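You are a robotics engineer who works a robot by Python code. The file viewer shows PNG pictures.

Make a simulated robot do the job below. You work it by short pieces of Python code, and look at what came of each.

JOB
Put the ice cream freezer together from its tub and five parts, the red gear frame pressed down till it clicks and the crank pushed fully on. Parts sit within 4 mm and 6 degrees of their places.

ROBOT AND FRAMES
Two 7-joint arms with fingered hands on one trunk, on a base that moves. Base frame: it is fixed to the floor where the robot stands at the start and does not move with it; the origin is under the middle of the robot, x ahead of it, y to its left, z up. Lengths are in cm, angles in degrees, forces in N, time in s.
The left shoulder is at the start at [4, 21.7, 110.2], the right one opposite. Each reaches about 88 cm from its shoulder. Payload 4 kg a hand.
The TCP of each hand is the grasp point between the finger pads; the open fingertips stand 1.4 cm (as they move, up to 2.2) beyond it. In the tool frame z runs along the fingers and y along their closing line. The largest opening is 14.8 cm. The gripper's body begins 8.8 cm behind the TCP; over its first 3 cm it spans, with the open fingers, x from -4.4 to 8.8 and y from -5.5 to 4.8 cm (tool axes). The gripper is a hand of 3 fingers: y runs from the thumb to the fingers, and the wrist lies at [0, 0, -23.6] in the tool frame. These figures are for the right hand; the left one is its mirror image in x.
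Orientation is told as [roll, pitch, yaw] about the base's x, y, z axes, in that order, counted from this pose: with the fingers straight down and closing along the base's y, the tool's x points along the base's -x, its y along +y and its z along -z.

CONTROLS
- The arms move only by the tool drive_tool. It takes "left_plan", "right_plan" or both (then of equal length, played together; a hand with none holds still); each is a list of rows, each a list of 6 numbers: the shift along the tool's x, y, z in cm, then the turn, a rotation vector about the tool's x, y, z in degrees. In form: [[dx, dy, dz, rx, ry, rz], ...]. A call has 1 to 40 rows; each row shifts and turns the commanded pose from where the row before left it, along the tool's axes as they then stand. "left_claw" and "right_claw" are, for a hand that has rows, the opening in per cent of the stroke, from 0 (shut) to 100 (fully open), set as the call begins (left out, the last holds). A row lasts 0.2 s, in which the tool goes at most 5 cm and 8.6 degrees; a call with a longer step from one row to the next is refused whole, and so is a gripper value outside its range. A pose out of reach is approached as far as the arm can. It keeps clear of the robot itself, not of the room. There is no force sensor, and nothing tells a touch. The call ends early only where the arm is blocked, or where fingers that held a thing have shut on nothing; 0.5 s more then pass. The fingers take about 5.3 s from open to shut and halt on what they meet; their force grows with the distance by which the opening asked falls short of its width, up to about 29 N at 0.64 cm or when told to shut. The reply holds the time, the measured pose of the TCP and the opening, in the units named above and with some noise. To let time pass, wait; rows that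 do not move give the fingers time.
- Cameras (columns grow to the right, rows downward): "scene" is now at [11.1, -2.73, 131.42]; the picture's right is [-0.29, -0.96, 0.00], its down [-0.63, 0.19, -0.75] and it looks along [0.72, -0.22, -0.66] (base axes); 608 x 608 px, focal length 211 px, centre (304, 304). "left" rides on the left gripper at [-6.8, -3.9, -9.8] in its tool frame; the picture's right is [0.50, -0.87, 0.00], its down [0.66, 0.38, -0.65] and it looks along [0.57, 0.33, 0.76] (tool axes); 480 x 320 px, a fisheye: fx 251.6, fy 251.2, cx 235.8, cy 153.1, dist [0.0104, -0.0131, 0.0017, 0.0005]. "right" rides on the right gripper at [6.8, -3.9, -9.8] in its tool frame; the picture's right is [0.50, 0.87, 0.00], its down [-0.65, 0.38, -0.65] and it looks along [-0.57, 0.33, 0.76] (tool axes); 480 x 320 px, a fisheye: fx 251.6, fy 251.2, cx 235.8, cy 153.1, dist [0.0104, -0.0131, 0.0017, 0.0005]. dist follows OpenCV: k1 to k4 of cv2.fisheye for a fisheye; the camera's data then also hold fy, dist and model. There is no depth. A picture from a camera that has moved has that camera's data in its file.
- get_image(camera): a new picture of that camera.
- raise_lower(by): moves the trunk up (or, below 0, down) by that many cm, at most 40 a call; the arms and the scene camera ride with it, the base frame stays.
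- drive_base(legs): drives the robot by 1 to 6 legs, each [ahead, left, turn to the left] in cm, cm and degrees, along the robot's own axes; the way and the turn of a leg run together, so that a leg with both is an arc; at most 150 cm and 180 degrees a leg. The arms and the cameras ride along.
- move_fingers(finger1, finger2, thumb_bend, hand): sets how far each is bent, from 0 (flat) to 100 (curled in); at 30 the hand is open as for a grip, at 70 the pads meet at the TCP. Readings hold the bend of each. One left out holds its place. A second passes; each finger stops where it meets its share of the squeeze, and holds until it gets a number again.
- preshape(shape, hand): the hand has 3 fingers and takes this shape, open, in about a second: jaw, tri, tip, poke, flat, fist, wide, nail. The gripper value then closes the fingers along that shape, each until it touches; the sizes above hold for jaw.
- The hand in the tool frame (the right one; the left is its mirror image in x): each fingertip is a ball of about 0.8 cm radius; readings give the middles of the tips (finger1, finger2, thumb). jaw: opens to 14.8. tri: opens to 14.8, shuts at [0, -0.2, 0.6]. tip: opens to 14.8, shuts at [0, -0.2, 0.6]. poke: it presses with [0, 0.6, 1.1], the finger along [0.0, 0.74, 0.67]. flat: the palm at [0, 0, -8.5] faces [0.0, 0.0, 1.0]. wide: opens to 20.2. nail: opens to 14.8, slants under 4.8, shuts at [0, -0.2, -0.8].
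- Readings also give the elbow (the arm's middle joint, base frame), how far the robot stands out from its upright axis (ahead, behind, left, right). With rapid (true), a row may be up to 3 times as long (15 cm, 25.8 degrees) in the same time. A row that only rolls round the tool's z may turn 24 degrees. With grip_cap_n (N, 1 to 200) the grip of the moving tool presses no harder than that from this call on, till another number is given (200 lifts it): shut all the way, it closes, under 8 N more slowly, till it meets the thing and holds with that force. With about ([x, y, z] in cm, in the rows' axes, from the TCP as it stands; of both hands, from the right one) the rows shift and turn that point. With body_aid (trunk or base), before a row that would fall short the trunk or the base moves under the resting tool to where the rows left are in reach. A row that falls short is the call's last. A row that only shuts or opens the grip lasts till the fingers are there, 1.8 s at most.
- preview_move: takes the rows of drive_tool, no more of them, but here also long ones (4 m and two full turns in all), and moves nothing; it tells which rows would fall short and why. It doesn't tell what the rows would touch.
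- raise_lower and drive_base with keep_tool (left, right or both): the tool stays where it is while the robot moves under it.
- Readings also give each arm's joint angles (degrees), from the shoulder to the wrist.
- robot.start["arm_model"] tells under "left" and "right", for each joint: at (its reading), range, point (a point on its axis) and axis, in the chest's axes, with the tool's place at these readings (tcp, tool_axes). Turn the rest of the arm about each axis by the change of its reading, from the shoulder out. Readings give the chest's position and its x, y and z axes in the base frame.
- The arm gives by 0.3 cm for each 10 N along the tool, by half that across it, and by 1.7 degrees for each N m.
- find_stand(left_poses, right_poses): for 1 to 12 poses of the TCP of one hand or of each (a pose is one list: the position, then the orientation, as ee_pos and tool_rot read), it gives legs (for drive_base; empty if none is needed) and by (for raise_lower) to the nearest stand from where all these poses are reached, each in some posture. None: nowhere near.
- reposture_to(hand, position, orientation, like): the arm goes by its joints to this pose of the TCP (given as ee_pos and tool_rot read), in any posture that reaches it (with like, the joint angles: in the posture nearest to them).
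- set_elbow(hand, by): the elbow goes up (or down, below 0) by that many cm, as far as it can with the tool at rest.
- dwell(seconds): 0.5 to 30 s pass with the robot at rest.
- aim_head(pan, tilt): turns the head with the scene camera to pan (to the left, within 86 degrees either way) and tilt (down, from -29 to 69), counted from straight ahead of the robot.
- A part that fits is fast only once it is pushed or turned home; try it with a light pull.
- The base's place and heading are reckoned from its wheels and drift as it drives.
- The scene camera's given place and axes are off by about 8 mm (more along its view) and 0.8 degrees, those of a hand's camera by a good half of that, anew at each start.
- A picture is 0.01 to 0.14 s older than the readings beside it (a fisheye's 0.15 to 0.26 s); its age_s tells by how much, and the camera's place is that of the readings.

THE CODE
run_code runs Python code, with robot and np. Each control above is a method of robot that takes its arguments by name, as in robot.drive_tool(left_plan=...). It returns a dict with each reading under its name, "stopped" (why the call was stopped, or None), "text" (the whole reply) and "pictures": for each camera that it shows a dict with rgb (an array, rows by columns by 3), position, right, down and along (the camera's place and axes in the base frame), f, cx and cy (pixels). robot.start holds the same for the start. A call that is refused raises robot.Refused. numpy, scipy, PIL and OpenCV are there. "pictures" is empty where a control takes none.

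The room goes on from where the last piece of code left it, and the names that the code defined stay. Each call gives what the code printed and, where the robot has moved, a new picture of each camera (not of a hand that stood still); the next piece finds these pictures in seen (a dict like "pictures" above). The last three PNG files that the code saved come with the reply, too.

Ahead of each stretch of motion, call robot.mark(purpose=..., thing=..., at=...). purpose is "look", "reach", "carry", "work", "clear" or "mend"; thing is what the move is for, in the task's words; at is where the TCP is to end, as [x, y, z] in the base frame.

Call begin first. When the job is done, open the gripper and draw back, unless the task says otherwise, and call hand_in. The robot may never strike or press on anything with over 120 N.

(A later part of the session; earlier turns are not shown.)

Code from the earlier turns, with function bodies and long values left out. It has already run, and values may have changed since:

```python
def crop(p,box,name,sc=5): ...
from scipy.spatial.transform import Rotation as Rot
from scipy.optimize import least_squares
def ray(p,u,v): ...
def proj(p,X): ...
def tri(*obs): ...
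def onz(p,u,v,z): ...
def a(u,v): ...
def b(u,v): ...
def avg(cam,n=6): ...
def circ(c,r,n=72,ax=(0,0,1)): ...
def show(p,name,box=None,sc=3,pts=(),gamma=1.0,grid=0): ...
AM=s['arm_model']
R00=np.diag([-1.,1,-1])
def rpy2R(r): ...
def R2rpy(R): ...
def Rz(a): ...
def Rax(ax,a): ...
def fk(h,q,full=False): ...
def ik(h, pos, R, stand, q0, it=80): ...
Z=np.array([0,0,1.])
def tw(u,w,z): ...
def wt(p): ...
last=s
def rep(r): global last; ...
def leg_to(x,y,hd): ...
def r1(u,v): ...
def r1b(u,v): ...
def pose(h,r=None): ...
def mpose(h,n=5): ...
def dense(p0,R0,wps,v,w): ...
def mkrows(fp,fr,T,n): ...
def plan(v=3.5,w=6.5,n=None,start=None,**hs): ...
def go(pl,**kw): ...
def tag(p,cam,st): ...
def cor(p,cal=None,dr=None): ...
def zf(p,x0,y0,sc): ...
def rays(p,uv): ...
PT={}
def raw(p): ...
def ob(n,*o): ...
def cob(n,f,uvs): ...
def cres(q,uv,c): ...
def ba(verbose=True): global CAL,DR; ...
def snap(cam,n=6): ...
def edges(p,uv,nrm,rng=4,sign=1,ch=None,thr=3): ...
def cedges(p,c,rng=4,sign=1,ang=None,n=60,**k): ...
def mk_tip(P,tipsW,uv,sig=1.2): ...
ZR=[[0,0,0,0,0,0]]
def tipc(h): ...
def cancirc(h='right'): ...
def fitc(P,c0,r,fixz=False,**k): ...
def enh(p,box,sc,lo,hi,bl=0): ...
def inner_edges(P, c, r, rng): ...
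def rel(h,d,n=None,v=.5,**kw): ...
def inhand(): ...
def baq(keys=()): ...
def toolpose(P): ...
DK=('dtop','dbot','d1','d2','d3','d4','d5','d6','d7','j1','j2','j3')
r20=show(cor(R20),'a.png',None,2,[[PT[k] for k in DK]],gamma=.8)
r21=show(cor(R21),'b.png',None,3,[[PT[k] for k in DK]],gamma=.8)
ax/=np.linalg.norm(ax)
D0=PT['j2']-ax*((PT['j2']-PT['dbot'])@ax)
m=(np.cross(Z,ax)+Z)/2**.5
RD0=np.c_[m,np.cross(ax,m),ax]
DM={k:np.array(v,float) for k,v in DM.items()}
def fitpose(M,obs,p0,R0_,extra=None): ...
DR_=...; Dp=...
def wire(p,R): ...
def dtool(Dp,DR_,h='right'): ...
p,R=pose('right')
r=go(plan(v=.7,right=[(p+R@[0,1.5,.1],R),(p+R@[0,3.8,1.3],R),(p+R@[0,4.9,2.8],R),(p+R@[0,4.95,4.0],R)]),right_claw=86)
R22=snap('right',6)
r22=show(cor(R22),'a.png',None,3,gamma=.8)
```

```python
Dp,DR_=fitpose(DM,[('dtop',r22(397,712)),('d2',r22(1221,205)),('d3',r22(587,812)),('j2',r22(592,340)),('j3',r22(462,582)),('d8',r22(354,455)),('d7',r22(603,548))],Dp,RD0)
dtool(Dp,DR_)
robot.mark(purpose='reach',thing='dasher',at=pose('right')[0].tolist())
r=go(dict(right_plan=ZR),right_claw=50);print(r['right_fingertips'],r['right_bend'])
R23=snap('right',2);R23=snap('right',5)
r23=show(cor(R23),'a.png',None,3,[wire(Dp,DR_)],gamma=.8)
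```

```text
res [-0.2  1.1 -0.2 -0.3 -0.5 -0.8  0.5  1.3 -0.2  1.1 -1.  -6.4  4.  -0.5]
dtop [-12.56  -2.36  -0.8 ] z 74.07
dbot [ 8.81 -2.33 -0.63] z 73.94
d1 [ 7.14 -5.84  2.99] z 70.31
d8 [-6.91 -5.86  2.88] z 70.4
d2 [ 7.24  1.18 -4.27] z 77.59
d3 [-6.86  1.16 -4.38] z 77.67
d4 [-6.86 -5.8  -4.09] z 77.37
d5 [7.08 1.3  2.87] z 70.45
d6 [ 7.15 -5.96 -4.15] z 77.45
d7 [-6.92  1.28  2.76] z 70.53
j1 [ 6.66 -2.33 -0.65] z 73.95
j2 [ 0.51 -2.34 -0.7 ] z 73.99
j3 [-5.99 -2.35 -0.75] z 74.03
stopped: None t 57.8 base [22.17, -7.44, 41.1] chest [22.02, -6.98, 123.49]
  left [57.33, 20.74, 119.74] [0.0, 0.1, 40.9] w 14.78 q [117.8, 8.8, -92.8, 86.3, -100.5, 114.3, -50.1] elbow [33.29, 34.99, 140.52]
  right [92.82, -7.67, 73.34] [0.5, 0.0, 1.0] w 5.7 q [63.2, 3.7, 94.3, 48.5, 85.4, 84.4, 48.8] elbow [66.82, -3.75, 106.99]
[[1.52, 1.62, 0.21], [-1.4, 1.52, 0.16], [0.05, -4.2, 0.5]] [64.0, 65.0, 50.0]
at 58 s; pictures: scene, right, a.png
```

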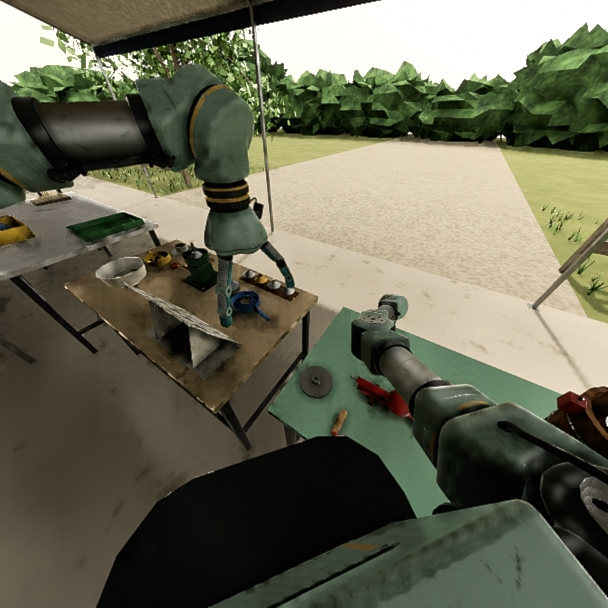

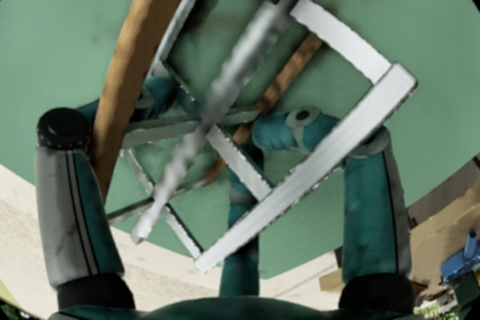

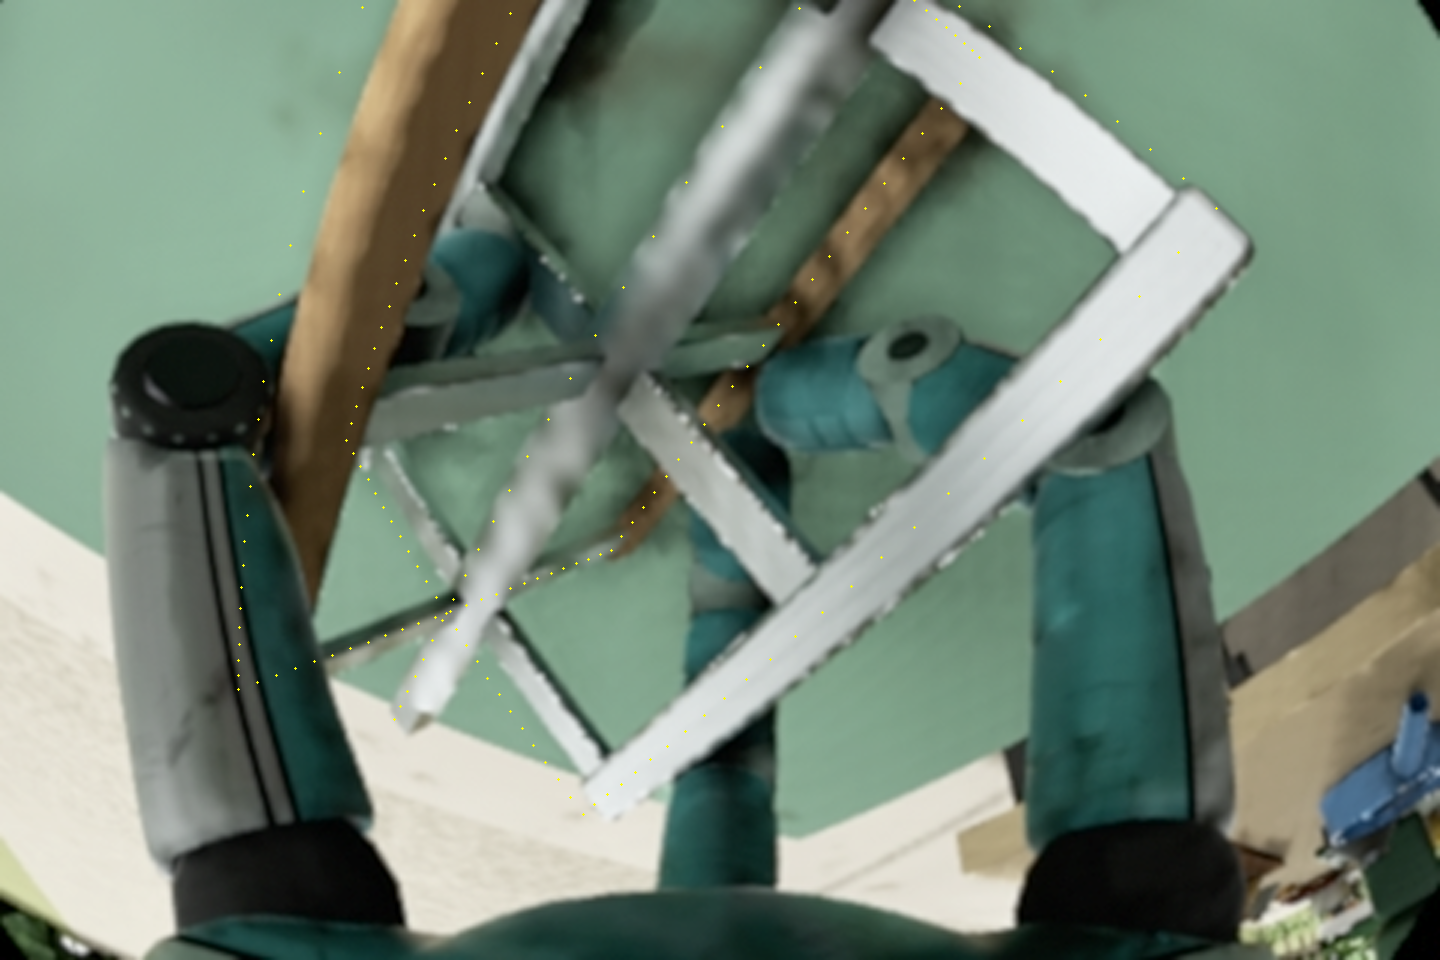

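```python
HO=np.array([72,-41,102.])
robot.mark(purpose='carry',thing='dasher',at=HO.tolist())
r=rel('right',[0,0,2],v=.7);print(r['right_fingertips'])
R24=snap('right',5)
r24=show(cor(R24),'a.png',None,3,gamma=.8)
def Rhor(psi,pitch=0): return Rz(psi)@Rax([0,1,0],-90+pitch)@R00
print(Rhor(0))
ST2=np.array([15.9,-47.2,-39.]);ST1=np.array([22.03,-7.0,41.])
def to1(p): return np.r_[ST1[:2],0]+Rz(ST1[2]-ST2[2])@(np.array(p)-np.r_[ST2[:2],0])
p,R=pose('right')
Lpre=to1([72,-36,124]);print(Lpre)
pl=plan(v=3,w=5.5,right=[(p+[-1,-1,10],R),([86,-24,97],Rhor(5,50)),(HO,Rhor(20))],left=[(Lpre,rpy2R([0,0,94.5]))])
print(robot.preview_move(**pl)['text'],len(pl['right_plan']))
q0=np.array(last['right_joint angles'])
for f in (0,.25,.5,.75,1):
    q0,e,P=ik('right',HO,Rhor(20),np.r_[ST1+f*(ST2-ST1),123.5],q0,200);print(q0,round(e,2),P[3])
```

```text
stopped: None t 59.1 base [22.17, -7.44, 41.1] chest [22.07, -6.99, 123.49]
  left [57.38, 20.73, 119.73] [0.0, 0.1, 40.9] w 14.78 q [117.8, 8.8, -92.8, 86.3, -100.5, 114.3, -50.1] elbow [33.29, 34.99, 140.52]
  right [92.73, -7.62, 75.27] [0.3, 0.1, 1.2] w 6.34 q [65.1, 1.9, 94.0, 53.2, 83.7, 86.9, 45.5] elbow [66.68, -2.23, 107.69]
[[2.6, 1.68, 0.55], [-2.55, 1.77, 0.49], [-0.01, -4.71, 0.62]]
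[[-0.  0.  1.]
 [ 0.  1.  0.]
 [-1.  0. -0.]]
[ 20.74  50.19 124.  ]
right hand would fall short: row 22 (row 22: joint 1, 7 at its end (1 is at the shoulder); short by 0.5 cm and 1.0 degrees; another posture of the arm reaches the last pose; with body_aid the robot looks for a place from which the rows are in reach)
left fingertips at the last pose, as now bent (base frame): [[15.9, 56.9, 123.4], [17.0, 42.8, 123.4], [28.7, 50.8, 123.4]]
right fingertips at the last pose, as now bent (base frame): [[71.9, -39.1, 99.5], [71.9, -39.2, 104.7], [74.2, -45.1, 102.1]] 22
[ 15.01  15.81 128.76 123.8  162.   162.   -49.48] 14.31 [ 52.47 -25.34  89.66]
[ 43.1  -13.68 103.69 135.46 162.   162.   -56.25] 1.82 [ 52.31 -21.77  96.6 ]
[  94.27  -21.    145.    129.89  103.19  162.   -138.5 ] 8.31 [ 57.69 -36.53 123.25]
[ 102.56  -21.    145.    142.    127.5   162.   -133.89] 49.01 [ 50.22 -59.13 128.66]
[ 25.02 -21.   -65.72  83.11 154.88  30.01 112.74] 1.1 [ 26.86 -63.74  93.99]
at 59 s; pictures: scene, right, a.png
```

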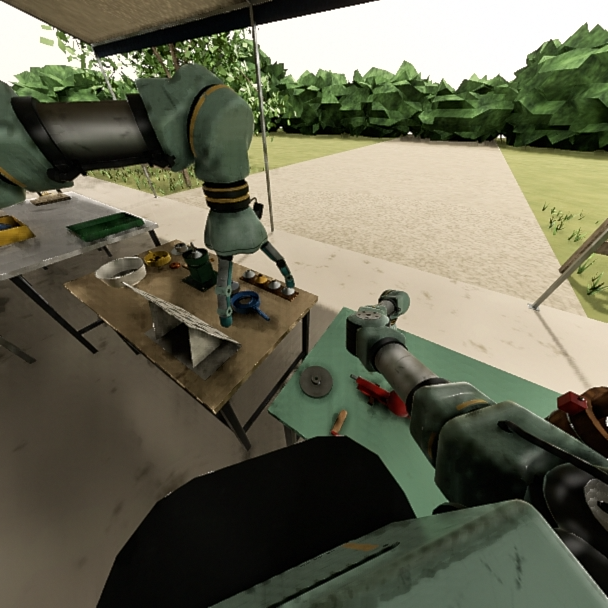

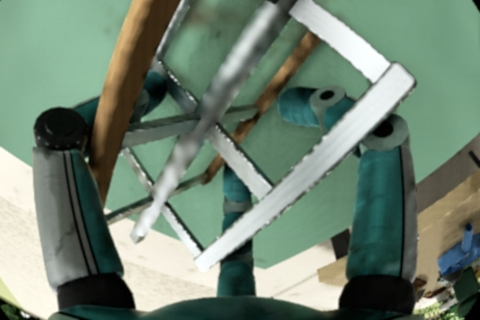

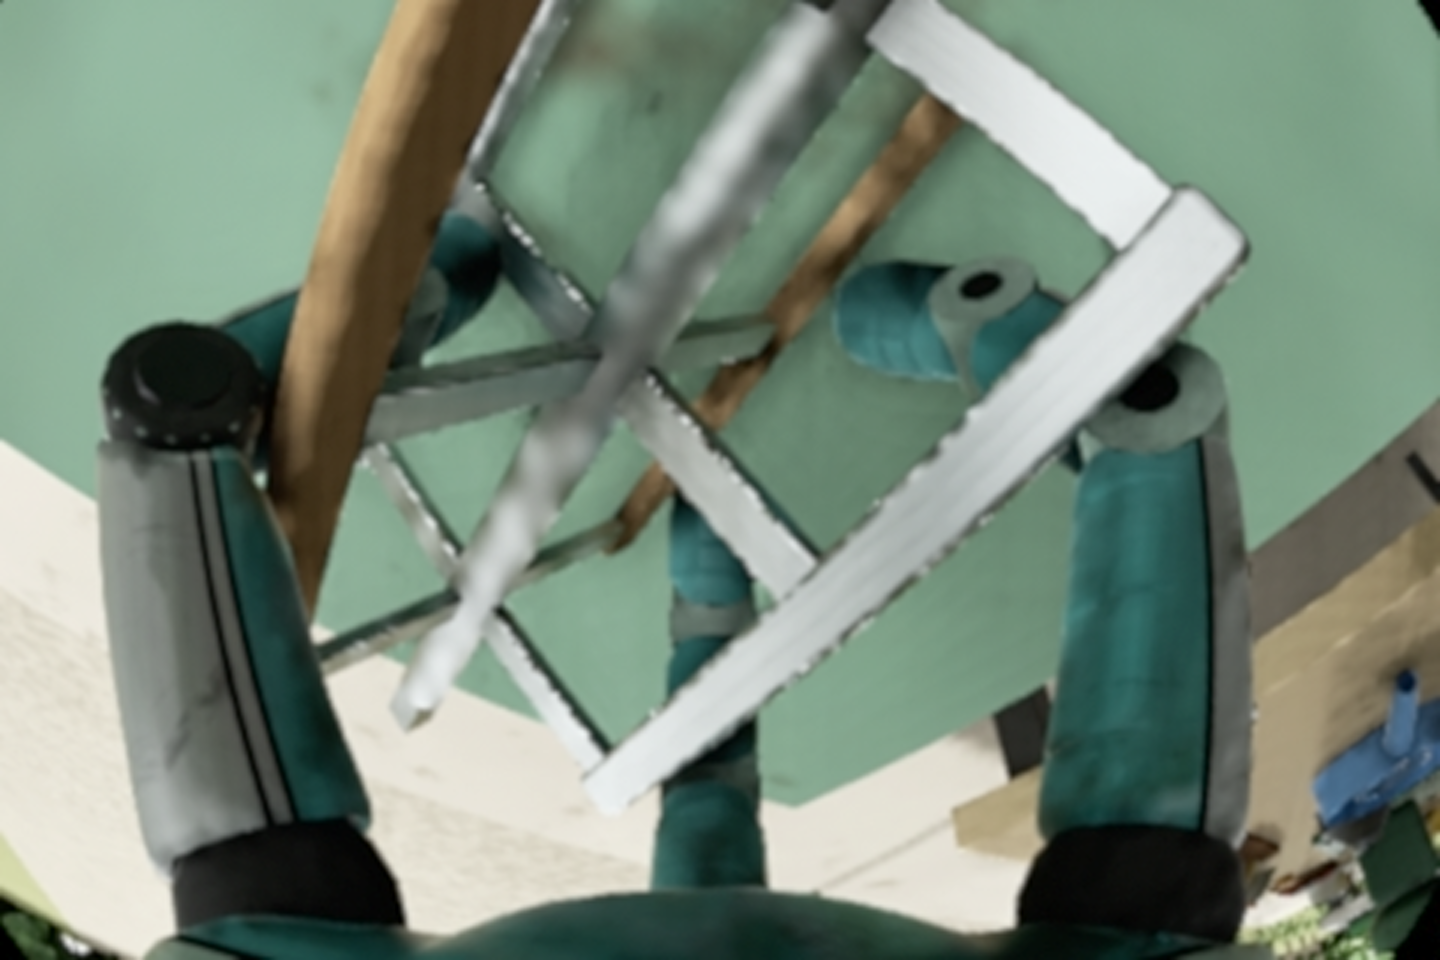

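```python
rng_=np.random.default_rng(0)
def sols(h,pos,R,stand,n=25):
    lo,hi=np.array(AM[h]['range']).T;out=[]
    for i in range(n):
        q,e,P=ik(h,pos,R,stand,lo+(hi-lo)*rng_.uniform(.2,.8,7),60)
        if e<.05: out.append((min((q-lo).min(),(hi-q).min()),q,P[3]))
    return sorted(out,key=lambda x:-x[0])
for pos,psi in ((HO,20),(HO,45),(HO,0),([77.7,-65.4,107],20),([77.7,-65.4,107],-15)):
    print(pos,psi)
    for m_,q,E in sols('right',pos,Rhor(psi),np.r_[ST2,123.5])[:5]: print('  ',round(m_),q.round(0),E.round(0))
```

```text
[ 72. -41. 102.] 20
   6 [ 54. -17. -96.  83. -20. -50.  11.] [ 35. -73. 103.]
   5 [  60.  -18. -103.   83.  -18.  -55.   22.] [ 37. -73. 106.]
   4 [ 35. -19. -76.  83. -19. -36. -26.] [ 30. -68.  96.]
   4 [ 34. -19. -75.  83. -18. -35. -28.] [ 30. -67.  96.]
[ 72. -41. 102.] 45
   11 [ 56. -12. -89.  74. -53.  -3.  20.] [ 35. -76. 104.]
   11 [ 56. -12. -88.  74. -51.  -3.  18.] [ 35. -76. 104.]
   11 [ 56. -12. -88.  74. -44.  -2.  10.] [ 35. -76. 104.]
   11 [ 56. -12. -88.  74. -42.  -2.   9.] [ 35. -76. 104.]
   11 [ 56. -12. -88.  74. -42.  -2.   9.] [ 35. -76. 104.]
[ 72. -41. 102.] 0
[77.7, -65.4, 107] 20
   27 [ 73.   4. -96.  80. -36. -25.  35.] [ 33. -88. 113.]
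   27 [ 64.   4. -81.  80. -17. -17.  -2.] [ 31. -87. 108.]
   27 [ 63.   4. -80.  80. -14. -16.  -6.] [ 31. -87. 107.]
   27 [ 62.   4. -79.  80. -12. -16. -10.] [ 31. -87. 107.]
   27 [  77.    4. -103.   80.  -39.  -29.   46.] [ 33. -88. 115.]
[77.7, -65.4, 107] -15
   13 [ 54. -10. -77.  82. -12. -72.   7.] [ 34. -77. 103.]
   12 [ 53. -11. -76.  82. -13. -71.   6.] [ 34. -77. 103.]
   11 [ 50. -12. -71.  82. -16. -68.  -1.] [ 33. -76. 101.]
   11 [ 49. -12. -71.  82. -16. -67.  -1.] [ 33. -76. 101.]
   10 [ 45. -13. -66.  82. -19. -64.  -7.] [ 32. -74. 100.]
at 59 s; pictures: none, as the robot has not moved
```

```python
def rob(p,st=None):
    st=ST1 if st is None else st
    return np.r_[st[:2],0]+Rz(st[2])@np.array(p,float)
stand1=np.r_[ST1,123.5]
def simj(h,qa,qb,stand,pts):
    for f in np.linspace(0,1,9):
        T,RT,P,A=fk(h,qa+f*(qb-qa),True);Rc=Rz(stand[2]);o=np.array([stand[0],stand[1],stand[3]]);T=Rc@T+o;RT=Rc@RT
        print(round(f,2),'tcp',T.round(0),'z',RT[:,2].round(1),'up',(-RT[:,0]).round(1),'elbow',(Rc@P[3]+o).round(0),[(T+RT@k).round(0) for k in pts])
qa,e,P=ik('right',[90,-6,90],Rhor(5,40),stand1,last['right_joint angles'],200);print(qa,e,P[3])
for psi in (100,120):
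    H1=rob([43,3,99]);print(H1,psi)
    so=sols('right',H1,Rhor(psi),stand1,30)
    for m_,q,E in so[:6]: print('  ',round(m_),q.round(0),E.round(0))
    qb=min(so,key=lambda x:np.linalg.norm(x[1]-qa)-3*min(x[0],25))[1];print(qb)
    simj('right',qa,qb,stand1,[(-12.6,-2,-.8)])
```

```text
[ 32.62 -21.    51.26 115.73 135.68  83.99  38.91] 0.019204497894673225 [47.34  0.81 95.08]
[52.51 23.47 99.  ] 100
   21 [ 49.  43. -91. 123. -49. -29.  25.] [ 70. -24. 104.]
   21 [ 51.  42. -94. 123. -50. -31.  27.] [ 71. -23. 105.]
   21 [ 14.  30. -43. 123.  53. -22. -98.] [ 57. -27.  92.]
   21 [ 34.  41. -72. 123. -29. -18.  -8.] [ 66. -26. 100.]
   21 [  12.   29.  -40.  123.   58.  -25. -102.] [ 56. -27.  92.]
   21 [ 16.  32. -47. 123.  45. -19. -90.] [ 59. -27.  93.]
[ 16.29  32.42 -46.91 122.99  45.17 -19.39 -89.56]
0.0 tcp [90. -6. 90.] z [ 0.8  0.1 -0.6] up [0.6 0.1 0.8] elbow [47.  1. 95.] [array([ 98.,  -7., 100.])]
0.12 tcp [ 94. -11. 100.] z [ 0.9 -0.2 -0.4] up [0.4 0.6 0.6] elbow [50. -2. 94.] [array([ 99.,  -4., 109.])]
0.25 tcp [ 95. -12. 111.] z [ 0.9 -0.3  0. ] up [0.3 0.9 0.1] elbow [52. -5. 93.] [array([ 98.,  -0., 115.])]
0.38 tcp [ 92.  -8. 122.] z [ 0.9 -0.2  0.4] up [ 0.4  0.8 -0.4] elbow [53. -9. 92.] [array([ 96.,   4., 118.])]
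0.5 tcp [ 86.   1. 129.] z [0.7 0.  0.7] up [ 0.7  0.3 -0.7] elbow [ 55. -12.  92.] [array([ 93.,   6., 120.])]
0.62 tcp [ 77.  11. 130.] z [0.5 0.4 0.8] up [ 0.9 -0.2 -0.4] elbow [ 56. -16.  92.] [array([ 88.,  10., 123.])]
0.75 tcp [ 68.  19. 124.] z [0.2 0.7 0.7] up [ 0.9 -0.4  0.2] elbow [ 57. -19.  92.] [array([ 80.,  14., 124.])]
0.88 tcp [ 59.  24. 113.] z [-0.   0.9  0.4] up [ 0.6 -0.3  0.8] elbow [ 58. -23.  92.] [array([ 68.,  20., 121.])]
1.0 tcp [53. 23. 99.] z [-0.2  1.  -0. ] up [-0.  0.  1.] elbow [ 59. -27.  93.] [array([ 55.,  23., 112.])]
[52.51 23.47 99.  ] 120
   34 [ 33.  39. -59. 110. -58.  26.   4.] [ 66. -25.  99.]
   34 [ 21.  30. -38. 110. -85.  44.  15.] [ 60. -24.  94.]
   34 [ 46.  43. -78. 110. -13.  17. -32.] [ 70. -24. 104.]
   34 [ 47.  43. -78. 110. -12.  17. -33.] [ 70. -24. 104.]
   34 [ 27.  35. -50. 110. -72.  33.  11.] [ 64. -25.  97.]
   34 [  66.   42. -106.  110.   47.   26.  -90.] [ 74. -20. 111.]
[ 46.58  42.62 -78.46 109.74 -12.14  16.93 -32.86]
0.0 tcp [90. -6. 90.] z [ 0.8  0.1 -0.6] up [0.6 0.1 0.8] elbow [47.  1. 95.] [array([ 98.,  -7., 100.])]
0.12 tcp [ 95. -10. 103.] z [ 0.9 -0.2 -0.4] up [0.4 0.6 0.7] elbow [52. -1. 95.] [array([100.,  -4., 113.])]
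0.25 tcp [ 95. -10. 118.] z [ 0.9 -0.4  0.1] up [0.4 0.9 0.3] elbow [56. -3. 96.] [array([ 98.,   1., 124.])]
0.38 tcp [ 89.  -5. 132.] z [ 0.8 -0.4  0.5] up [ 0.5  0.9 -0.1] elbow [59. -6. 97.] [array([ 94.,   7., 132.])]
0.5 tcp [ 79.   4. 140.] z [ 0.4 -0.2  0.9] up [ 0.8  0.6 -0.3] elbow [62. -9. 98.] [array([ 88.,  12., 137.])]
0.62 tcp [ 68.  14. 140.] z [0.1 0.2 1. ] up [ 1.   0.2 -0.1] elbow [ 65. -12.  99.] [array([ 80.,  18., 137.])]
0.75 tcp [ 59.  22. 131.] z [-0.3  0.5  0.8] up [ 0.9 -0.1  0.4] elbow [ 67. -16. 100.] [array([ 71.,  22., 134.])]
0.88 tcp [ 53.  26. 116.] z [-0.5  0.8  0.4] up [ 0.6 -0.1  0.8] elbow [ 69. -20. 102.] [array([ 62.,  25., 125.])]
1.0 tcp [53. 23. 99.] z [-0.5  0.9 -0. ] up [-0.  0.  1.] elbow [ 70. -24. 104.] [array([ 55.,  24., 112.])]
at 59 s; pictures: none, as the robot has not moved
```

```python
def simrows(h,rows,stand,q=None,start=None,every=3):
    p,R=start or pose(h);q=np.array(last[h+'_joint angles'] if q is None else q,float)
    for i,rw in enumerate(rows):
        p=p+R@rw[:3];R=R@Rot.from_rotvec(np.radians(rw[3:])).as_matrix();q,e,P=ik(h,p,R,stand,q,60)
        if i%every==every-1 or i==len(rows)-1: print(i,p.round(0),q.round(0),round(e,1),P[3].round(0))
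    return q
p,R=pose('right')
for psi in (115,130):
    H1=rob([43,3,99])
    pl=plan(v=3,w=6,right=[(p+[-1,0,9],Rhor(3,75)),([86,2,94],Rhor(35,35)),([72,16,99],Rhor(80,10)),(H1,Rhor(psi))])
    print(robot.preview_move(**pl)['text'],len(pl['right_plan']))
    simrows('right',pl['right_plan'],stand1)
```

```text
right hand would fall short: row 20, 21, 22, 23, 24, 25, 26, 27, 28, 29 (row 20: the arm would meet the other arm; short by 0.4 cm and 1.0 degrees; another posture of the arm reaches the last pose; with body_aid the robot looks for a place from which the rows are in reach)
right fingertips at the last pose, as now bent (base frame): [[50.6, 23.2, 96.4], [50.7, 23.3, 101.6], [56.4, 26.0, 99.0]] 29
2 [92. -8. 82.] [71. -9. 94. 79. 90. 85. 30.] 0.0 [ 63.   4. 111.]
5 [91. -7. 88.] [ 73. -18.  94. 101. 105.  86.   6.] 0.0 [ 59.   8. 113.]
8 [89. -3. 91.] [ 80. -21. 105. 114. 122.  86. -20.] 2.3 [ 58.  10. 116.]
11 [86.  1. 94.] [ 93. -21. 128. 122. 136.  92. -57.] 0.0 [ 58.  10. 124.]
14 [83.  6. 96.] [ 92. -21. 129. 124. 125. 118. -78.] 0.0 [ 58.  10. 123.]
17 [78. 11. 98.] [  92.  -21.  133.  124.  106.  142. -104.] 0.0 [ 58.  10. 123.]
20 [72. 16. 99.] [  96.  -17.  145.  120.   79.  160. -139.] 0.0 [ 60.   9. 125.]
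23 [65. 19. 99.] [  97.  -17.  145.  117.   61.  162. -155.] 4.3 [ 60.   9. 125.]
26 [56. 22. 99.] [  97.  -21.  145.  116.   50.  162. -164.] 7.9 [ 58.  11. 125.]
28 [53. 23. 99.] [  97.  -21.  145.  116.   47.  162. -167.] 10.6 [ 58.  11. 126.]
right hand would fall short: row 21, 22, 23, 24, 25, 26, 27, 28, 29, 30, 31 (row 21: the arm would meet the other arm; short by 2.2 cm and 6.0 degrees; another posture of the arm reaches the last pose; with body_aid the robot looks for a place from which the rows are in reach)
right fingertips at the last pose, as now bent (base frame): [[50.8, 22.7, 96.4], [50.9, 22.8, 101.6], [55.6, 26.9, 99.0]] 31
2 [92. -8. 82.] [70. -9. 94. 79. 89. 85. 30.] 0.0 [ 63.   4. 111.]
5 [91. -7. 87.] [ 73. -17.  94. 100. 105.  85.   7.] 0.0 [ 59.   8. 113.]
8 [89. -3. 91.] [ 78. -21. 103. 114. 121.  87. -19.] 2.3 [ 58.   9. 116.]
11 [87.  1. 93.] [ 93. -21. 127. 121. 135.  90. -56.] 0.0 [ 58.  10. 124.]
14 [83.  6. 96.] [ 92. -21. 129. 124. 126. 115. -77.] 0.0 [ 58.  10. 123.]
17 [78. 11. 98.] [  93.  -21.  134.  124.  108.  139. -102.] 0.0 [ 58.  10. 123.]
20 [73. 16. 99.] [  95.  -18.  143.  121.   82.  160. -136.] 0.0 [ 60.  10. 124.]
23 [67. 19. 99.] [  96.  -16.  145.  115.   61.  162. -151.] 2.3 [ 61.   9. 125.]
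26 [60. 21. 99.] [  96.  -18.  145.  109.   48.  162. -156.] 4.1 [ 59.  10. 125.]
29 [54. 23. 99.] [  95.  -21.  145.  103.   38.  162. -159.] 6.3 [ 58.  11. 124.]
30 [53. 23. 99.] [  95.  -21.  145.  102.   36.  162. -160.] 7.0 [ 58.  11. 124.]
at 59 s; pictures: scene
```

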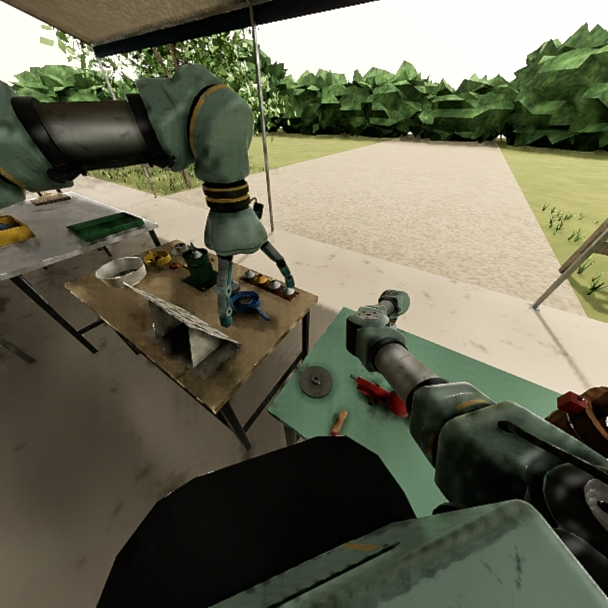

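```python
lo,hi=np.array(AM['right']['range']).T
for pr in ([52,-5,99],[50,-12,99],[48,-5,99],[52,0,102]):
  for ps in (0,15,30,45):
    best=None
    for q3 in (-50,-25,0,25):
      for q6 in (-30,30):
        q,e,P=ik('right',rob(pr),Rhor(41+ps),stand1,[10,0,q3,110,140,q6,130],60)
        if e<.05:
            m_=min((q-lo).min(),(hi-q).min())
            if best is None or m_>best[0]: best=(m_,q,Rz(-41)@(P[3]-np.r_[ST1[:2],0]))
    print(pr,ps,None if best is None else (round(best[0]),best[1].round(0),best[2].round(0)))
```

```text
[52, -5, 99] 0 (20, array([  1.,  -3., -32., 119., 115.,  50., 117.]), array([  7., -18.,  87.]))
[52, -5, 99] 15 (21, array([  6.,  12., -35., 123., 137.,  46., 117.]), array([ 10., -28.,  88.]))
[52, -5, 99] 30 (18, array([ 17.,  31., -47., 122., 146.,  37., 136.]), array([ 15., -39.,  93.]))
[52, -5, 99] 45 (12, array([ 28.,  42., -56., 116., 152.,  16., 156.]), array([ 19., -44.,  99.]))
[50, -12, 99] 0 (16, array([ -6.,   1., -21., 128., 132.,  43., 108.]), array([  3., -21.,  87.]))
[50, -12, 99] 15 (15, array([  1.,  24., -30., 129., 142.,  43., 123.]), array([  7., -35.,  90.]))
[50, -12, 99] 30 (17, array([ 10.,  42., -40., 126., 147.,  29., 145.]), array([ 11., -45.,  96.]))
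[50, -12, 99] 45 (10, array([ 18.,  50., -45., 118., 153.,   5., 162.]), array([ 14., -48., 100.]))
[48, -5, 99] 0 (19, array([ -5.,  -3., -34., 125., 112.,  50., 117.]), array([  3., -18.,  87.]))
[48, -5, 99] 15 (15, array([ -1.,  12., -35., 129., 135.,  46., 115.]), array([  6., -28.,  87.]))
[48, -5, 99] 30 (16, array([ 10.,  31., -44., 128., 145.,  38., 132.]), array([ 12., -39.,  92.]))
[48, -5, 99] 45 (14, array([ 22.,  43., -54., 123., 150.,  20., 152.]), array([ 16., -45.,  98.]))
[52, 0, 102] 0 (13, array([  3., -10., -36., 118., 110.,  55., 112.]), array([  8., -13.,  88.]))
[52, 0, 102] 15 (21, array([  8.,   4., -38., 123., 134.,  53., 108.]), array([ 11., -22.,  88.]))
[52, 0, 102] 30 (18, array([ 22.,  24., -51., 124., 146.,  48., 128.]), array([ 18., -35.,  93.]))
[52, 0, 102] 45 (10, array([ 35.,  37., -62., 119., 154.,  28., 148.]), array([ 23., -41.,  99.]))
at 59 s; pictures: none, as the robot has not moved
```

```python
H1=rob([52,-3,100])
robot.mark(purpose='carry',thing='dasher',at=H1.tolist())
p,R=pose('right')
pl=plan(v=2.5,w=6,right=[(p+[0,0,5],Rhor(5,78)),([92,-4,87],Rhor(22,45))]);print(robot.preview_move(**pl)['text'])
r=go(pl,right_claw=38);print(r['right_fingertips'])
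r=rep(robot.set_elbow(hand='right',by=-25));print(r['right_fingertips'])
R25=snap('right',4)
r25=show(cor(R25),'a.png',None,3,gamma=.8)
pl=plan(v=3,w=5,right=[([80,10,96],Rhor(48,15)),(H1,Rhor(66))]);print(robot.preview_move(**pl)['text']);simrows('right',pl['right_plan'],stand1)
```

```text
every row is in reach
right fingertips at the last pose, as now bent (base frame): [[89.9, -2.9, 84.8], [93.4, -1.6, 88.5], [94.1, -8.1, 86.6]]
stopped: None t 61.8 base [22.17, -7.44, 41.1] chest [21.92, -7.09, 123.21]
  left [57.36, 20.76, 119.73] [0.0, 0.1, 40.9] w 14.78 q [118.2, 8.7, -92.8, 85.9, -100.3, 114.6, -50.6] elbow [32.99, 34.94, 140.06]
  right [91.98, -3.95, 87.07] [-0.2, -44.9, 22.0] w 5.75 q [64.1, -22.1, 93.8, 107.8, 136.6, 84.6, -12.8] elbow [55.54, 7.97, 107.64]
[[1.93, 1.52, 0.26], [-1.8, 1.52, 0.29], [-0.02, -4.33, 0.46]]
stopped: None t 62.5 base [22.17, -7.44, 41.1] chest [21.91, -7.09, 123.21]
  left [57.35, 20.76, 119.73] [0.0, 0.1, 40.9] w 14.78 q [118.2, 8.7, -92.8, 85.9, -100.3, 114.6, -50.6] elbow [32.99, 34.94, 140.06]
  right [91.97, -3.94, 87.08] [-0.1, -45.0, 22.0] w 5.77 q [64.1, -22.1, 93.8, 107.8, 136.7, 84.7, -12.8] elbow [55.31, 8.15, 107.42]
[[1.88, 1.51, 0.4], [-1.8, 1.52, 0.29], [-0.02, -4.33, 0.46]]
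right hand would fall short: row 7, 8, 9, 10, 11, 12, 13, 14, 15, 16, 17, 18 (row 7: the arm would meet the other arm; short by 1.3 cm and 2.0 degrees; another posture of the arm reaches the last pose; with body_aid the robot looks for a place from which the rows are in reach)
right fingertips at the last pose, as now bent (base frame): [[62.0, 25.7, 98.1], [61.9, 25.6, 101.8], [67.4, 23.4, 100.0]]
2 [89. -0. 90.] [ 81. -21. 119. 114. 142.  88. -43.] 0.5 [ 58.  10. 117.]
5 [85.  5. 93.] [ 89. -21. 133. 121. 142. 106. -71.] 0.0 [ 58.  10. 121.]
8 [80. 10. 96.] [ 93. -21. 144. 124. 136. 126. -96.] 0.0 [ 58.  11. 123.]
11 [75. 15. 98.] [  94.  -21.  145.  127.  132.  139. -108.] 8.4 [ 58.  11. 123.]
14 [68. 21. 99.] [  95.  -21.  145.  132.  124.  156. -124.] 18.8 [ 58.  11. 124.]
17 [ 63.  25. 100.] [  93.  -21.  145.  136.  121.  162. -132.] 26.6 [ 58.  11. 123.]
at 63 s; pictures: scene, right, a.png
```

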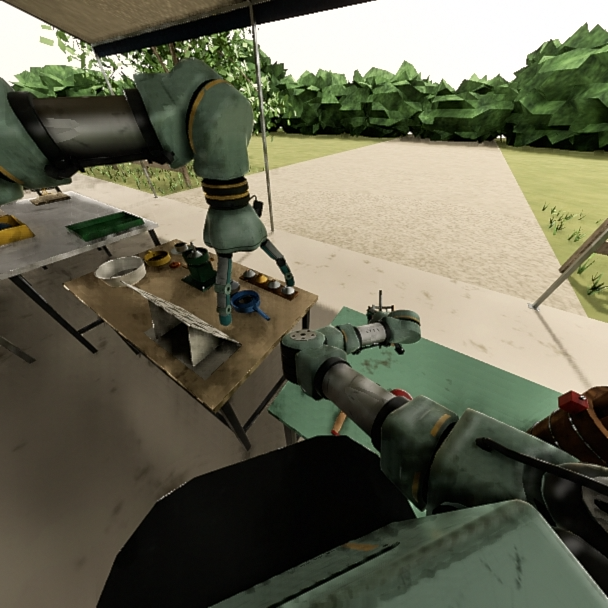

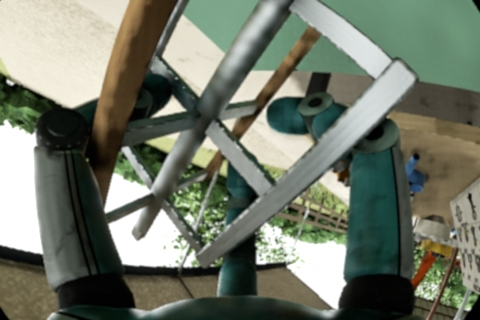

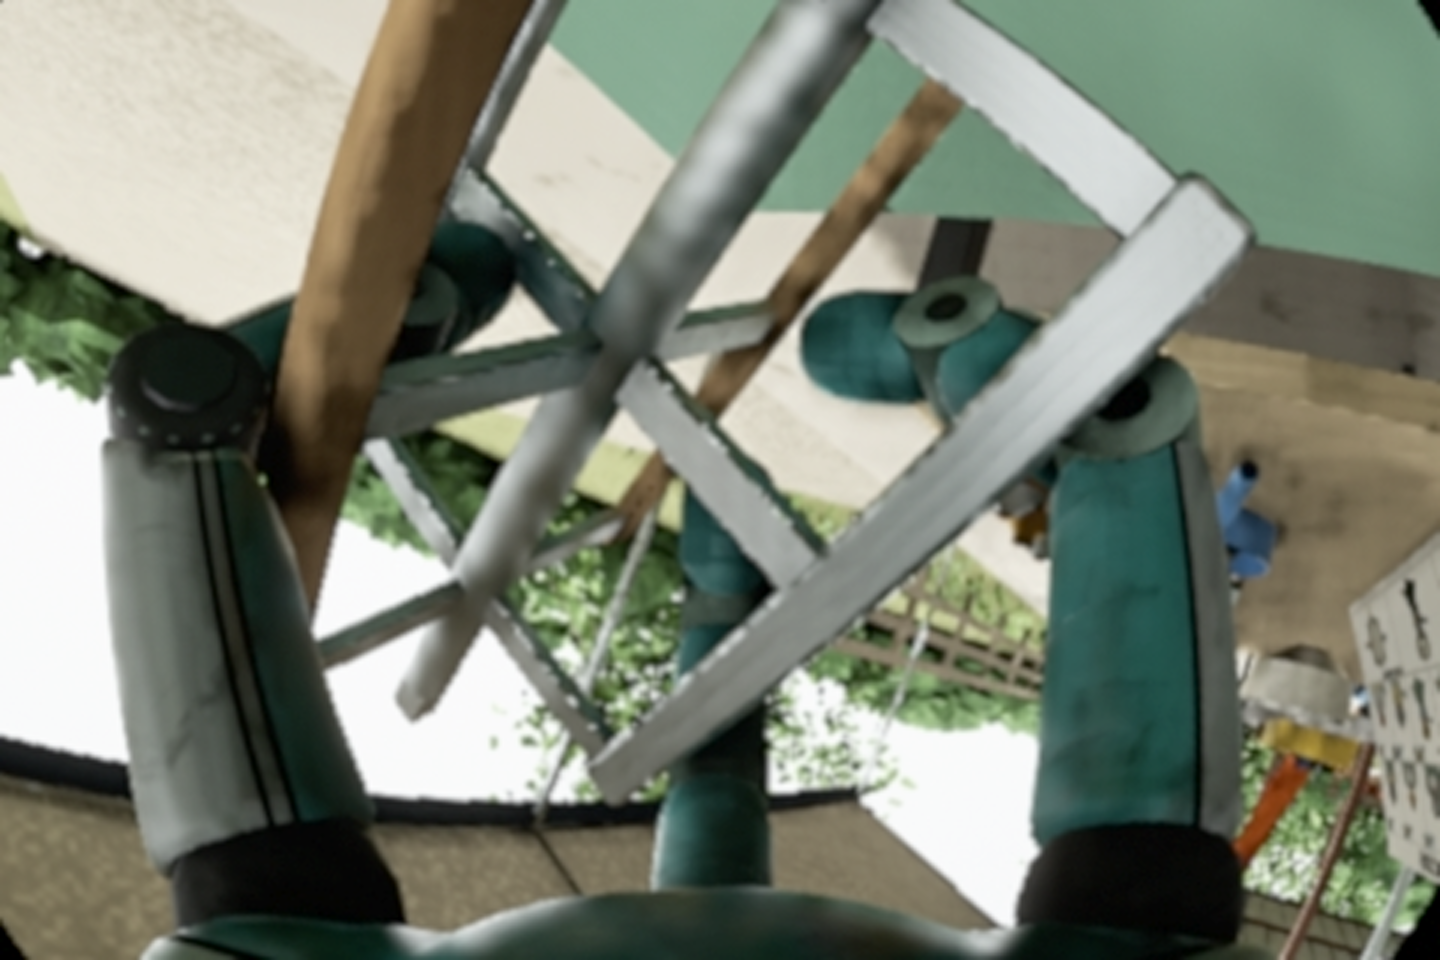

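```python
qa=np.array(last['right_joint angles'])
qb,e,P=ik('right',H1,Rhor(66),stand1,[15,22,-45,122,144,43,125],100);print(qb,e)
simj('right',qa,qb,stand1,[(-12.6,-2,-.8),(8.8,-2,-.8)])
```

```text
[ 14.22  22.48 -43.56 123.15 143.68  44.76 125.23] 0.0011046677191182343
0.0 tcp [92. -4. 88.] z [ 0.7  0.3 -0.7] up [0.7 0.3 0.7] elbow [ 56.   8. 108.] [array([100.,  -3.,  97.]), array([86., -8., 82.])]
0.12 tcp [ 97. -11.  96.] z [ 0.8  0.1 -0.6] up [0.6 0.2 0.8] elbow [ 57.   5. 105.] [array([104., -11., 107.]), array([ 92., -15.,  90.])]
0.25 tcp [101. -14. 106.] z [ 0.9 -0.1 -0.4] up [0.4 0.2 0.9] elbow [ 58.   2. 102.] [array([105., -14., 118.]), array([ 96., -18.,  98.])]
0.38 tcp [101. -12. 115.] z [ 1.  -0.1 -0.2] up [0.2 0.2 1. ] elbow [59. -2. 99.] [array([103., -11., 127.]), array([ 99., -15., 107.])]
0.5 tcp [ 99.  -5. 121.] z [1.  0.  0.1] up [-0.1  0.2  1. ] elbow [59. -5. 97.] [array([ 98.,  -4., 133.]), array([ 99.,  -9., 112.])]
0.62 tcp [ 95.   5. 122.] z [1.  0.2 0.2] up [-0.2  0.2  1. ] elbow [59. -9. 95.] [array([ 91.,   4., 135.]), array([ 96.,   1., 114.])]
0.75 tcp [ 87.  14. 119.] z [0.8 0.5 0.2] up [-0.3  0.1  0.9] elbow [ 58. -14.  93.] [array([ 83.,  13., 131.]), array([ 90.,  12., 111.])]
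0.88 tcp [ 77.  22. 111.] z [0.7 0.7 0.2] up [-0.2 -0.   1. ] elbow [ 56. -18.  91.] [array([ 75.,  20., 123.]), array([ 79.,  20., 102.])]
1.0 tcp [ 63.  25. 100.] z [0.4 0.9 0. ] up [-0. -0.  1.] elbow [ 55. -23.  91.] [array([ 65.,  23., 113.]), array([65., 23., 91.])]
at 63 s; pictures: none, as the robot has not moved
```

```python
r=rep(robot.reposture_to(hand='right',position=H1.tolist(),orientation=R2rpy(Rhor(66,0.01)).tolist(),like=qb.tolist()));print(r['right_fingertips'],r['text'].split('\n')[-1])
R26=snap('right',4);L26=snap('left',4)
r26=show(cor(R26),'a.png',None,3,gamma=.8)
l26=show(cor(L26),'b.png',None,3,gamma=.7)
```

```text
Traceback (most recent call last):
  File "code51", line 2, in <module>
    r=rep(robot.reposture_to(hand='right',position=H1.tolist(),orientation=R2rpy(Rhor(66,0.01)).tolist(),like=qb.tolist()));print(r['right_fingertips'],r['text'].split('\n')[-1])
          ~~~~~~~~~~~~~~~~~~^^^^^^^^^^^^^^^^^^^^^^^^^^^^^^^^^^^^^^^^^^^^^^^^^^^^^^^^^^^^^^^^^^^^^^^^^^^^^^^^^^^^^^^^^^^^^^
Refused: it found no way there; nothing moved
at 63 s; pictures: scene
```

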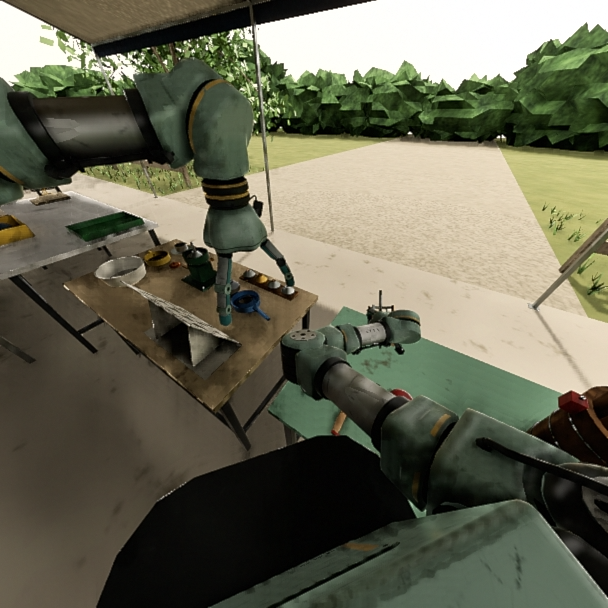

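```python
def dev(h,qa,qb):
    T=np.array([fk(h,qa+f*(qb-qa))[0] for f in np.linspace(0,1,15)]);d=T[-1]-T[0];t=np.clip((T-T[0])@d/(d@d),0,1)
    return np.linalg.norm(T-T[0]-t[:,None]*d,axis=1).max(),np.linalg.norm(np.diff(T,axis=0),axis=1).sum()
cands=[]
for pos,ps,pi in (([92,2,97],30,15),([88,8,99],40,10),([92,6,102],35,15),([84,14,102],48,10),([95,2,100],28,20)):
    for q3 in (25,0,-20):
        q,e,P=ik('right',pos,Rhor(ps,pi),stand1,[20,0,q3,110,140,55,75-q3],100)
        print(pos,ps,pi,q.round(0),round(e,2),np.round(dev('right',qa,q)),P[3].round(0));cands.append((pos,ps,pi,q))
```

```text
[92, 2, 97] 30 15 [  8.  35.  -7. 114. 162.  58. 114.] 0.03 [27. 65.] [ 58. -32.  94.]
[92, 2, 97] 30 15 [  8.  35.  -7. 114. 162.  58. 114.] 0.02 [27. 65.] [ 58. -32.  94.]
[92, 2, 97] 30 15 [  8.  35.  -7. 114. 162.  58. 114.] 0.02 [27. 65.] [ 58. -32.  94.]
[88, 8, 99] 40 10 [ 11.  37. -15. 116. 162.  51. 120.] 0.02 [32. 76.] [ 59. -31.  95.]
[88, 8, 99] 40 10 [ 11.  37. -15. 116. 162.  51. 120.] 0.02 [32. 76.] [ 59. -31.  95.]
[88, 8, 99] 40 10 [ 11.  37. -15. 116. 162.  51. 120.] 0.02 [32. 76.] [ 59. -31.  95.]
[92, 6, 102] 35 15 [ 19.  44. -19. 116. 162.  64. 120.] 1.67 [30. 77.] [ 64. -32.  99.]
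[92, 6, 102] 35 15 [ 23.  50. -28. 116. 162.  63. 129.] 0.45 [33. 85.] [ 66. -33. 102.]
[92, 6, 102] 35 15 [ 24.  51. -29. 116. 162.  63. 131.] 0.26 [33. 86.] [ 66. -33. 102.]
[84, 14, 102] 48 10 [ 21.  41. -30. 119. 162.  56. 124.] 0.02 [37. 90.] [ 64. -30.  98.]
[84, 14, 102] 48 10 [ 21.  41. -30. 119. 162.  56. 124.] 0.02 [37. 90.] [ 64. -30.  98.]
[84, 14, 102] 48 10 [ 21.  41. -30. 119. 162.  56. 124.] 0.02 [37. 90.] [ 64. -30.  98.]
[95, 2, 100] 28 20 [ 28.  -6.  36. 112. 162.  81.  38.] 2.06 [ 9. 24.] [52. -7. 92.]
[95, 2, 100] 28 20 [ 16.  28.   2. 113. 162.  72.  91.] 2.82 [20. 53.] [ 59. -26.  93.]
[95, 2, 100] 28 20 [ 19.  45. -17. 112. 162.  69. 118.] 1.78 [27. 72.] [ 64. -33. 100.]
at 63 s; pictures: none, as the robot has not moved
```

```python
from scipy.optimize import minimize
def cost(qm):
    qs=[qa+f*(qm-qa) for f in np.linspace(0,1,6)]+[qm+f*(qb-qm) for f in np.linspace(0,1,6)[1:]]
    F=[fk('right',q) for q in qs];T=np.array([f[0] for f in F])
    L=np.linalg.norm(np.diff(T,axis=0),axis=1).sum();A=sum(Rot.from_matrix(F[i][1].T@F[i+1][1]).magnitude() for i in range(10))
    return L+25*A+3*np.maximum(0,-36-T[:,2]).sum()
o=minimize(cost,[25,-8,25,115,140,60,55],bounds=list(zip(lo+6,hi-6)),method='L-BFGS-B',options=dict(maxiter=40));qm=o.x
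print(qm,dev('right',qa,qm),dev('right',qm,qb))
simj('right',qa,qm,stand1,[(-12.6,-2,-.8),(8.8,-2,-.8)]);simj('right',qm,qb,stand1,[(-12.6,-2,-.8),(8.8,-2,-.8)])
```

```text
[ 11.2  -17.    16.82 127.2  158.    89.93  42.46] (np.float64(7.559768297260558), np.float64(33.34412550377118)) (np.float64(8.09221292109348), np.float64(27.340928707093298))
0.0 tcp [92. -4. 88.] z [ 0.7  0.3 -0.7] up [0.7 0.3 0.7] elbow [ 56.   8. 108.] [array([100.,  -3.,  97.]), array([86., -8., 82.])]
0.12 tcp [93. -6. 90.] z [ 0.7  0.2 -0.7] up [0.6 0.3 0.7] elbow [ 55.   7. 105.] [array([101.,  -5., 100.]), array([ 88., -11.,  84.])]
0.25 tcp [93. -7. 92.] z [ 0.8  0.2 -0.6] up [0.6 0.3 0.8] elbow [ 53.   5. 102.] [array([101.,  -6., 102.]), array([ 88., -11.,  86.])]
0.38 tcp [93. -6. 94.] z [ 0.8  0.2 -0.6] up [0.5 0.3 0.8] elbow [52.  3. 99.] [array([100.,  -5., 105.]), array([ 89., -10.,  87.])]
0.5 tcp [92. -4. 95.] z [ 0.8  0.2 -0.5] up [0.5 0.3 0.8] elbow [50.  2. 97.] [array([ 98.,  -3., 107.]), array([88., -8., 89.])]
0.62 tcp [91. -1. 96.] z [ 0.8  0.3 -0.5] up [0.4 0.3 0.9] elbow [48. -0. 94.] [array([ 96.,   1., 108.]), array([87., -5., 89.])]
0.75 tcp [87.  4. 96.] z [ 0.8  0.4 -0.5] up [0.4 0.3 0.9] elbow [45. -2. 92.] [array([ 93.,   5., 108.]), array([84., -1., 89.])]
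0.88 tcp [83.  8. 96.] z [ 0.7  0.5 -0.5] up [0.4 0.3 0.9] elbow [43. -5. 91.] [array([ 88.,   9., 107.]), array([80.,  4., 88.])]
1.0 tcp [77. 12. 94.] z [ 0.6  0.6 -0.5] up [0.4 0.3 0.9] elbow [40. -7. 90.] [array([ 83.,  14., 106.]), array([75.,  8., 87.])]
0.0 tcp [77. 12. 94.] z [ 0.6  0.6 -0.5] up [0.4 0.3 0.9] elbow [40. -7. 90.] [array([ 83.,  14., 106.]), array([75.,  8., 87.])]
0.12 tcp [78. 14. 97.] z [ 0.7  0.6 -0.4] up [0.3 0.2 0.9] elbow [42. -9. 89.] [array([ 83.,  15., 109.]), array([76., 10., 89.])]
0.25 tcp [ 78.  16. 100.] z [ 0.7  0.6 -0.3] up [0.3 0.2 0.9] elbow [ 44. -11.  89.] [array([ 82.,  16., 112.]), array([77., 12., 92.])]
0.38 tcp [ 78.  18. 102.] z [ 0.7  0.6 -0.2] up [0.2 0.2 1. ] elbow [ 46. -12.  88.] [array([ 81.,  17., 114.]), array([77., 14., 93.])]
0.5 tcp [ 76.  20. 103.] z [ 0.7  0.7 -0.2] up [0.1 0.1 1. ] elbow [ 48. -14.  89.] [array([ 78.,  19., 116.]), array([76., 17., 95.])]
0.62 tcp [ 74.  22. 104.] z [ 0.7  0.7 -0.1] up [0.  0.1 1. ] elbow [ 50. -16.  89.] [array([ 75.,  21., 116.]), array([74., 19., 95.])]
0.75 tcp [ 71.  23. 103.] z [ 0.6  0.8 -0. ] up [0. 0. 1.] elbow [ 52. -19.  89.] [array([ 72.,  22., 116.]), array([72., 21., 95.])]
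0.88 tcp [ 67.  24. 102.] z [ 0.5  0.9 -0. ] up [-0.  0.  1.] elbow [ 53. -21.  90.] [array([ 68.,  23., 115.]), array([69., 23., 93.])]
1.0 tcp [ 63.  25. 100.] z [0.4 0.9 0. ] up [-0. -0.  1.] elbow [ 55. -23.  91.] [array([ 65.,  23., 113.]), array([65., 23., 91.])]
at 63 s; pictures: none, as the robot has not moved
```

```python
def clr(q):
    T,RT,P,A=fk('right',q,True);pts=[P[3],(P[3]+P[5])/2,(P[3]*2+P[1])/3]
    return min(np.linalg.norm(np.maximum(np.abs(x[:2])-[14,10],0))-7 for x in pts[:2])
def cost2(qm):
    qs=[qa+f*(qm-qa) for f in np.linspace(0,1,6)]+[qm+f*(qb-qm) for f in np.linspace(0,1,6)[1:]]
    return cost(qm)+5*sum(max(0,10-clr(q))**2 for q in qs)
o=minimize(cost2,[20,5,0,115,145,60,80],bounds=list(zip(lo+8,hi-8)),method='L-BFGS-B',options=dict(maxiter=40));qm=o.x
print(qm,dev('right',qa,qm),dev('right',qm,qb),clr(qm),clr(qb))
simj('right',qa,qm,stand1,[(-12.6,-2,-.8),(8.8,-2,-.8)]);simj('right',qm,qb,stand1,[(-12.6,-2,-.8),(8.8,-2,-.8)])
```

```text
[ 39.01  -4.78 -10.47 107.03 112.33 121.64  68.07] (np.float64(13.719724047126489), np.float64(43.23170587336331)) (np.float64(2.5887939917192697), np.float64(24.500508875204954)) 9.997003722200152 8.810379188822752
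0.0 tcp [92. -4. 88.] z [ 0.7  0.3 -0.7] up [0.7 0.3 0.7] elbow [ 56.   8. 108.] [array([100.,  -3.,  97.]), array([86., -8., 82.])]
0.12 tcp [95. -4. 93.] z [ 0.7  0.3 -0.7] up [0.6 0.2 0.7] elbow [ 56.   7. 107.] [array([103.,  -3., 103.]), array([90., -8., 87.])]
0.25 tcp [97. -3. 98.] z [ 0.7  0.3 -0.6] up [0.6 0.2 0.8] elbow [ 57.   6. 106.] [array([104.,  -2., 108.]), array([92., -7., 92.])]
0.38 tcp [ 97.  -0. 102.] z [ 0.8  0.3 -0.6] up [0.6 0.2 0.8] elbow [ 57.   5. 104.] [array([105.,  -0., 113.]), array([92., -4., 96.])]
0.5 tcp [ 97.   3. 106.] z [ 0.8  0.3 -0.6] up [0.6 0.2 0.8] elbow [ 57.   4. 103.] [array([104.,   3., 116.]), array([92., -1., 99.])]
0.62 tcp [ 95.   7. 108.] z [ 0.8  0.3 -0.6] up [0.6 0.2 0.8] elbow [ 57.   2. 102.] [array([102.,   7., 118.]), array([ 90.,   3., 101.])]
0.75 tcp [ 92.  11. 108.] z [ 0.8  0.2 -0.6] up [0.6 0.2 0.8] elbow [ 57.   1. 100.] [array([ 99.,  11., 119.]), array([ 87.,   7., 101.])]
0.88 tcp [ 89.  15. 107.] z [ 0.8  0.2 -0.6] up [0.6 0.2 0.8] elbow [56. -0. 99.] [array([ 95.,  15., 118.]), array([ 84.,  12., 100.])]
1.0 tcp [ 84.  19. 105.] z [ 0.8  0.2 -0.6] up [0.6 0.2 0.8] elbow [56. -2. 97.] [array([ 91.,  19., 115.]), array([79., 15., 98.])]
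0.0 tcp [ 84.  19. 105.] z [ 0.8  0.2 -0.6] up [0.6 0.2 0.8] elbow [56. -2. 97.] [array([ 91.,  19., 115.]), array([79., 15., 98.])]
0.12 tcp [ 85.  19. 105.] z [ 0.8  0.3 -0.5] up [0.4 0.2 0.9] elbow [56. -4. 96.] [array([ 90.,  19., 117.]), array([81., 15., 98.])]
0.25 tcp [ 84.  19. 105.] z [ 0.9  0.3 -0.4] up [0.3 0.2 0.9] elbow [56. -6. 94.] [array([ 88.,  20., 118.]), array([82., 15., 98.])]
0.38 tcp [ 83.  20. 105.] z [ 0.9  0.4 -0.3] up [0.2 0.2 1. ] elbow [56. -9. 93.] [array([ 86.,  21., 118.]), array([82., 16., 97.])]
0.5 tcp [ 81.  22. 105.] z [ 0.9  0.5 -0.2] up [0.1 0.2 1. ] elbow [ 56. -12.  92.] [array([ 82.,  22., 118.]), array([80., 18., 97.])]
0.62 tcp [ 78.  23. 104.] z [ 0.8  0.6 -0.1] up [0.  0.1 1. ] elbow [ 56. -15.  91.] [array([ 78.,  23., 117.]), array([78., 20., 96.])]
0.75 tcp [ 74.  24. 103.] z [ 0.7  0.7 -0. ] up [-0.   0.1  1. ] elbow [ 56. -17.  91.] [array([ 74.,  23., 116.]), array([75., 21., 95.])]
0.88 tcp [ 69.  25. 102.] z [ 0.6  0.8 -0. ] up [-0.  0.  1.] elbow [ 55. -20.  91.] [array([ 69.,  24., 114.]), array([70., 23., 93.])]
1.0 tcp [ 63.  25. 100.] z [0.4 0.9 0. ] up [-0. -0.  1.] elbow [ 55. -23.  91.] [array([ 65.,  23., 113.]), array([65., 23., 91.])]
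at 63 s; pictures: none, as the robot has not moved
```

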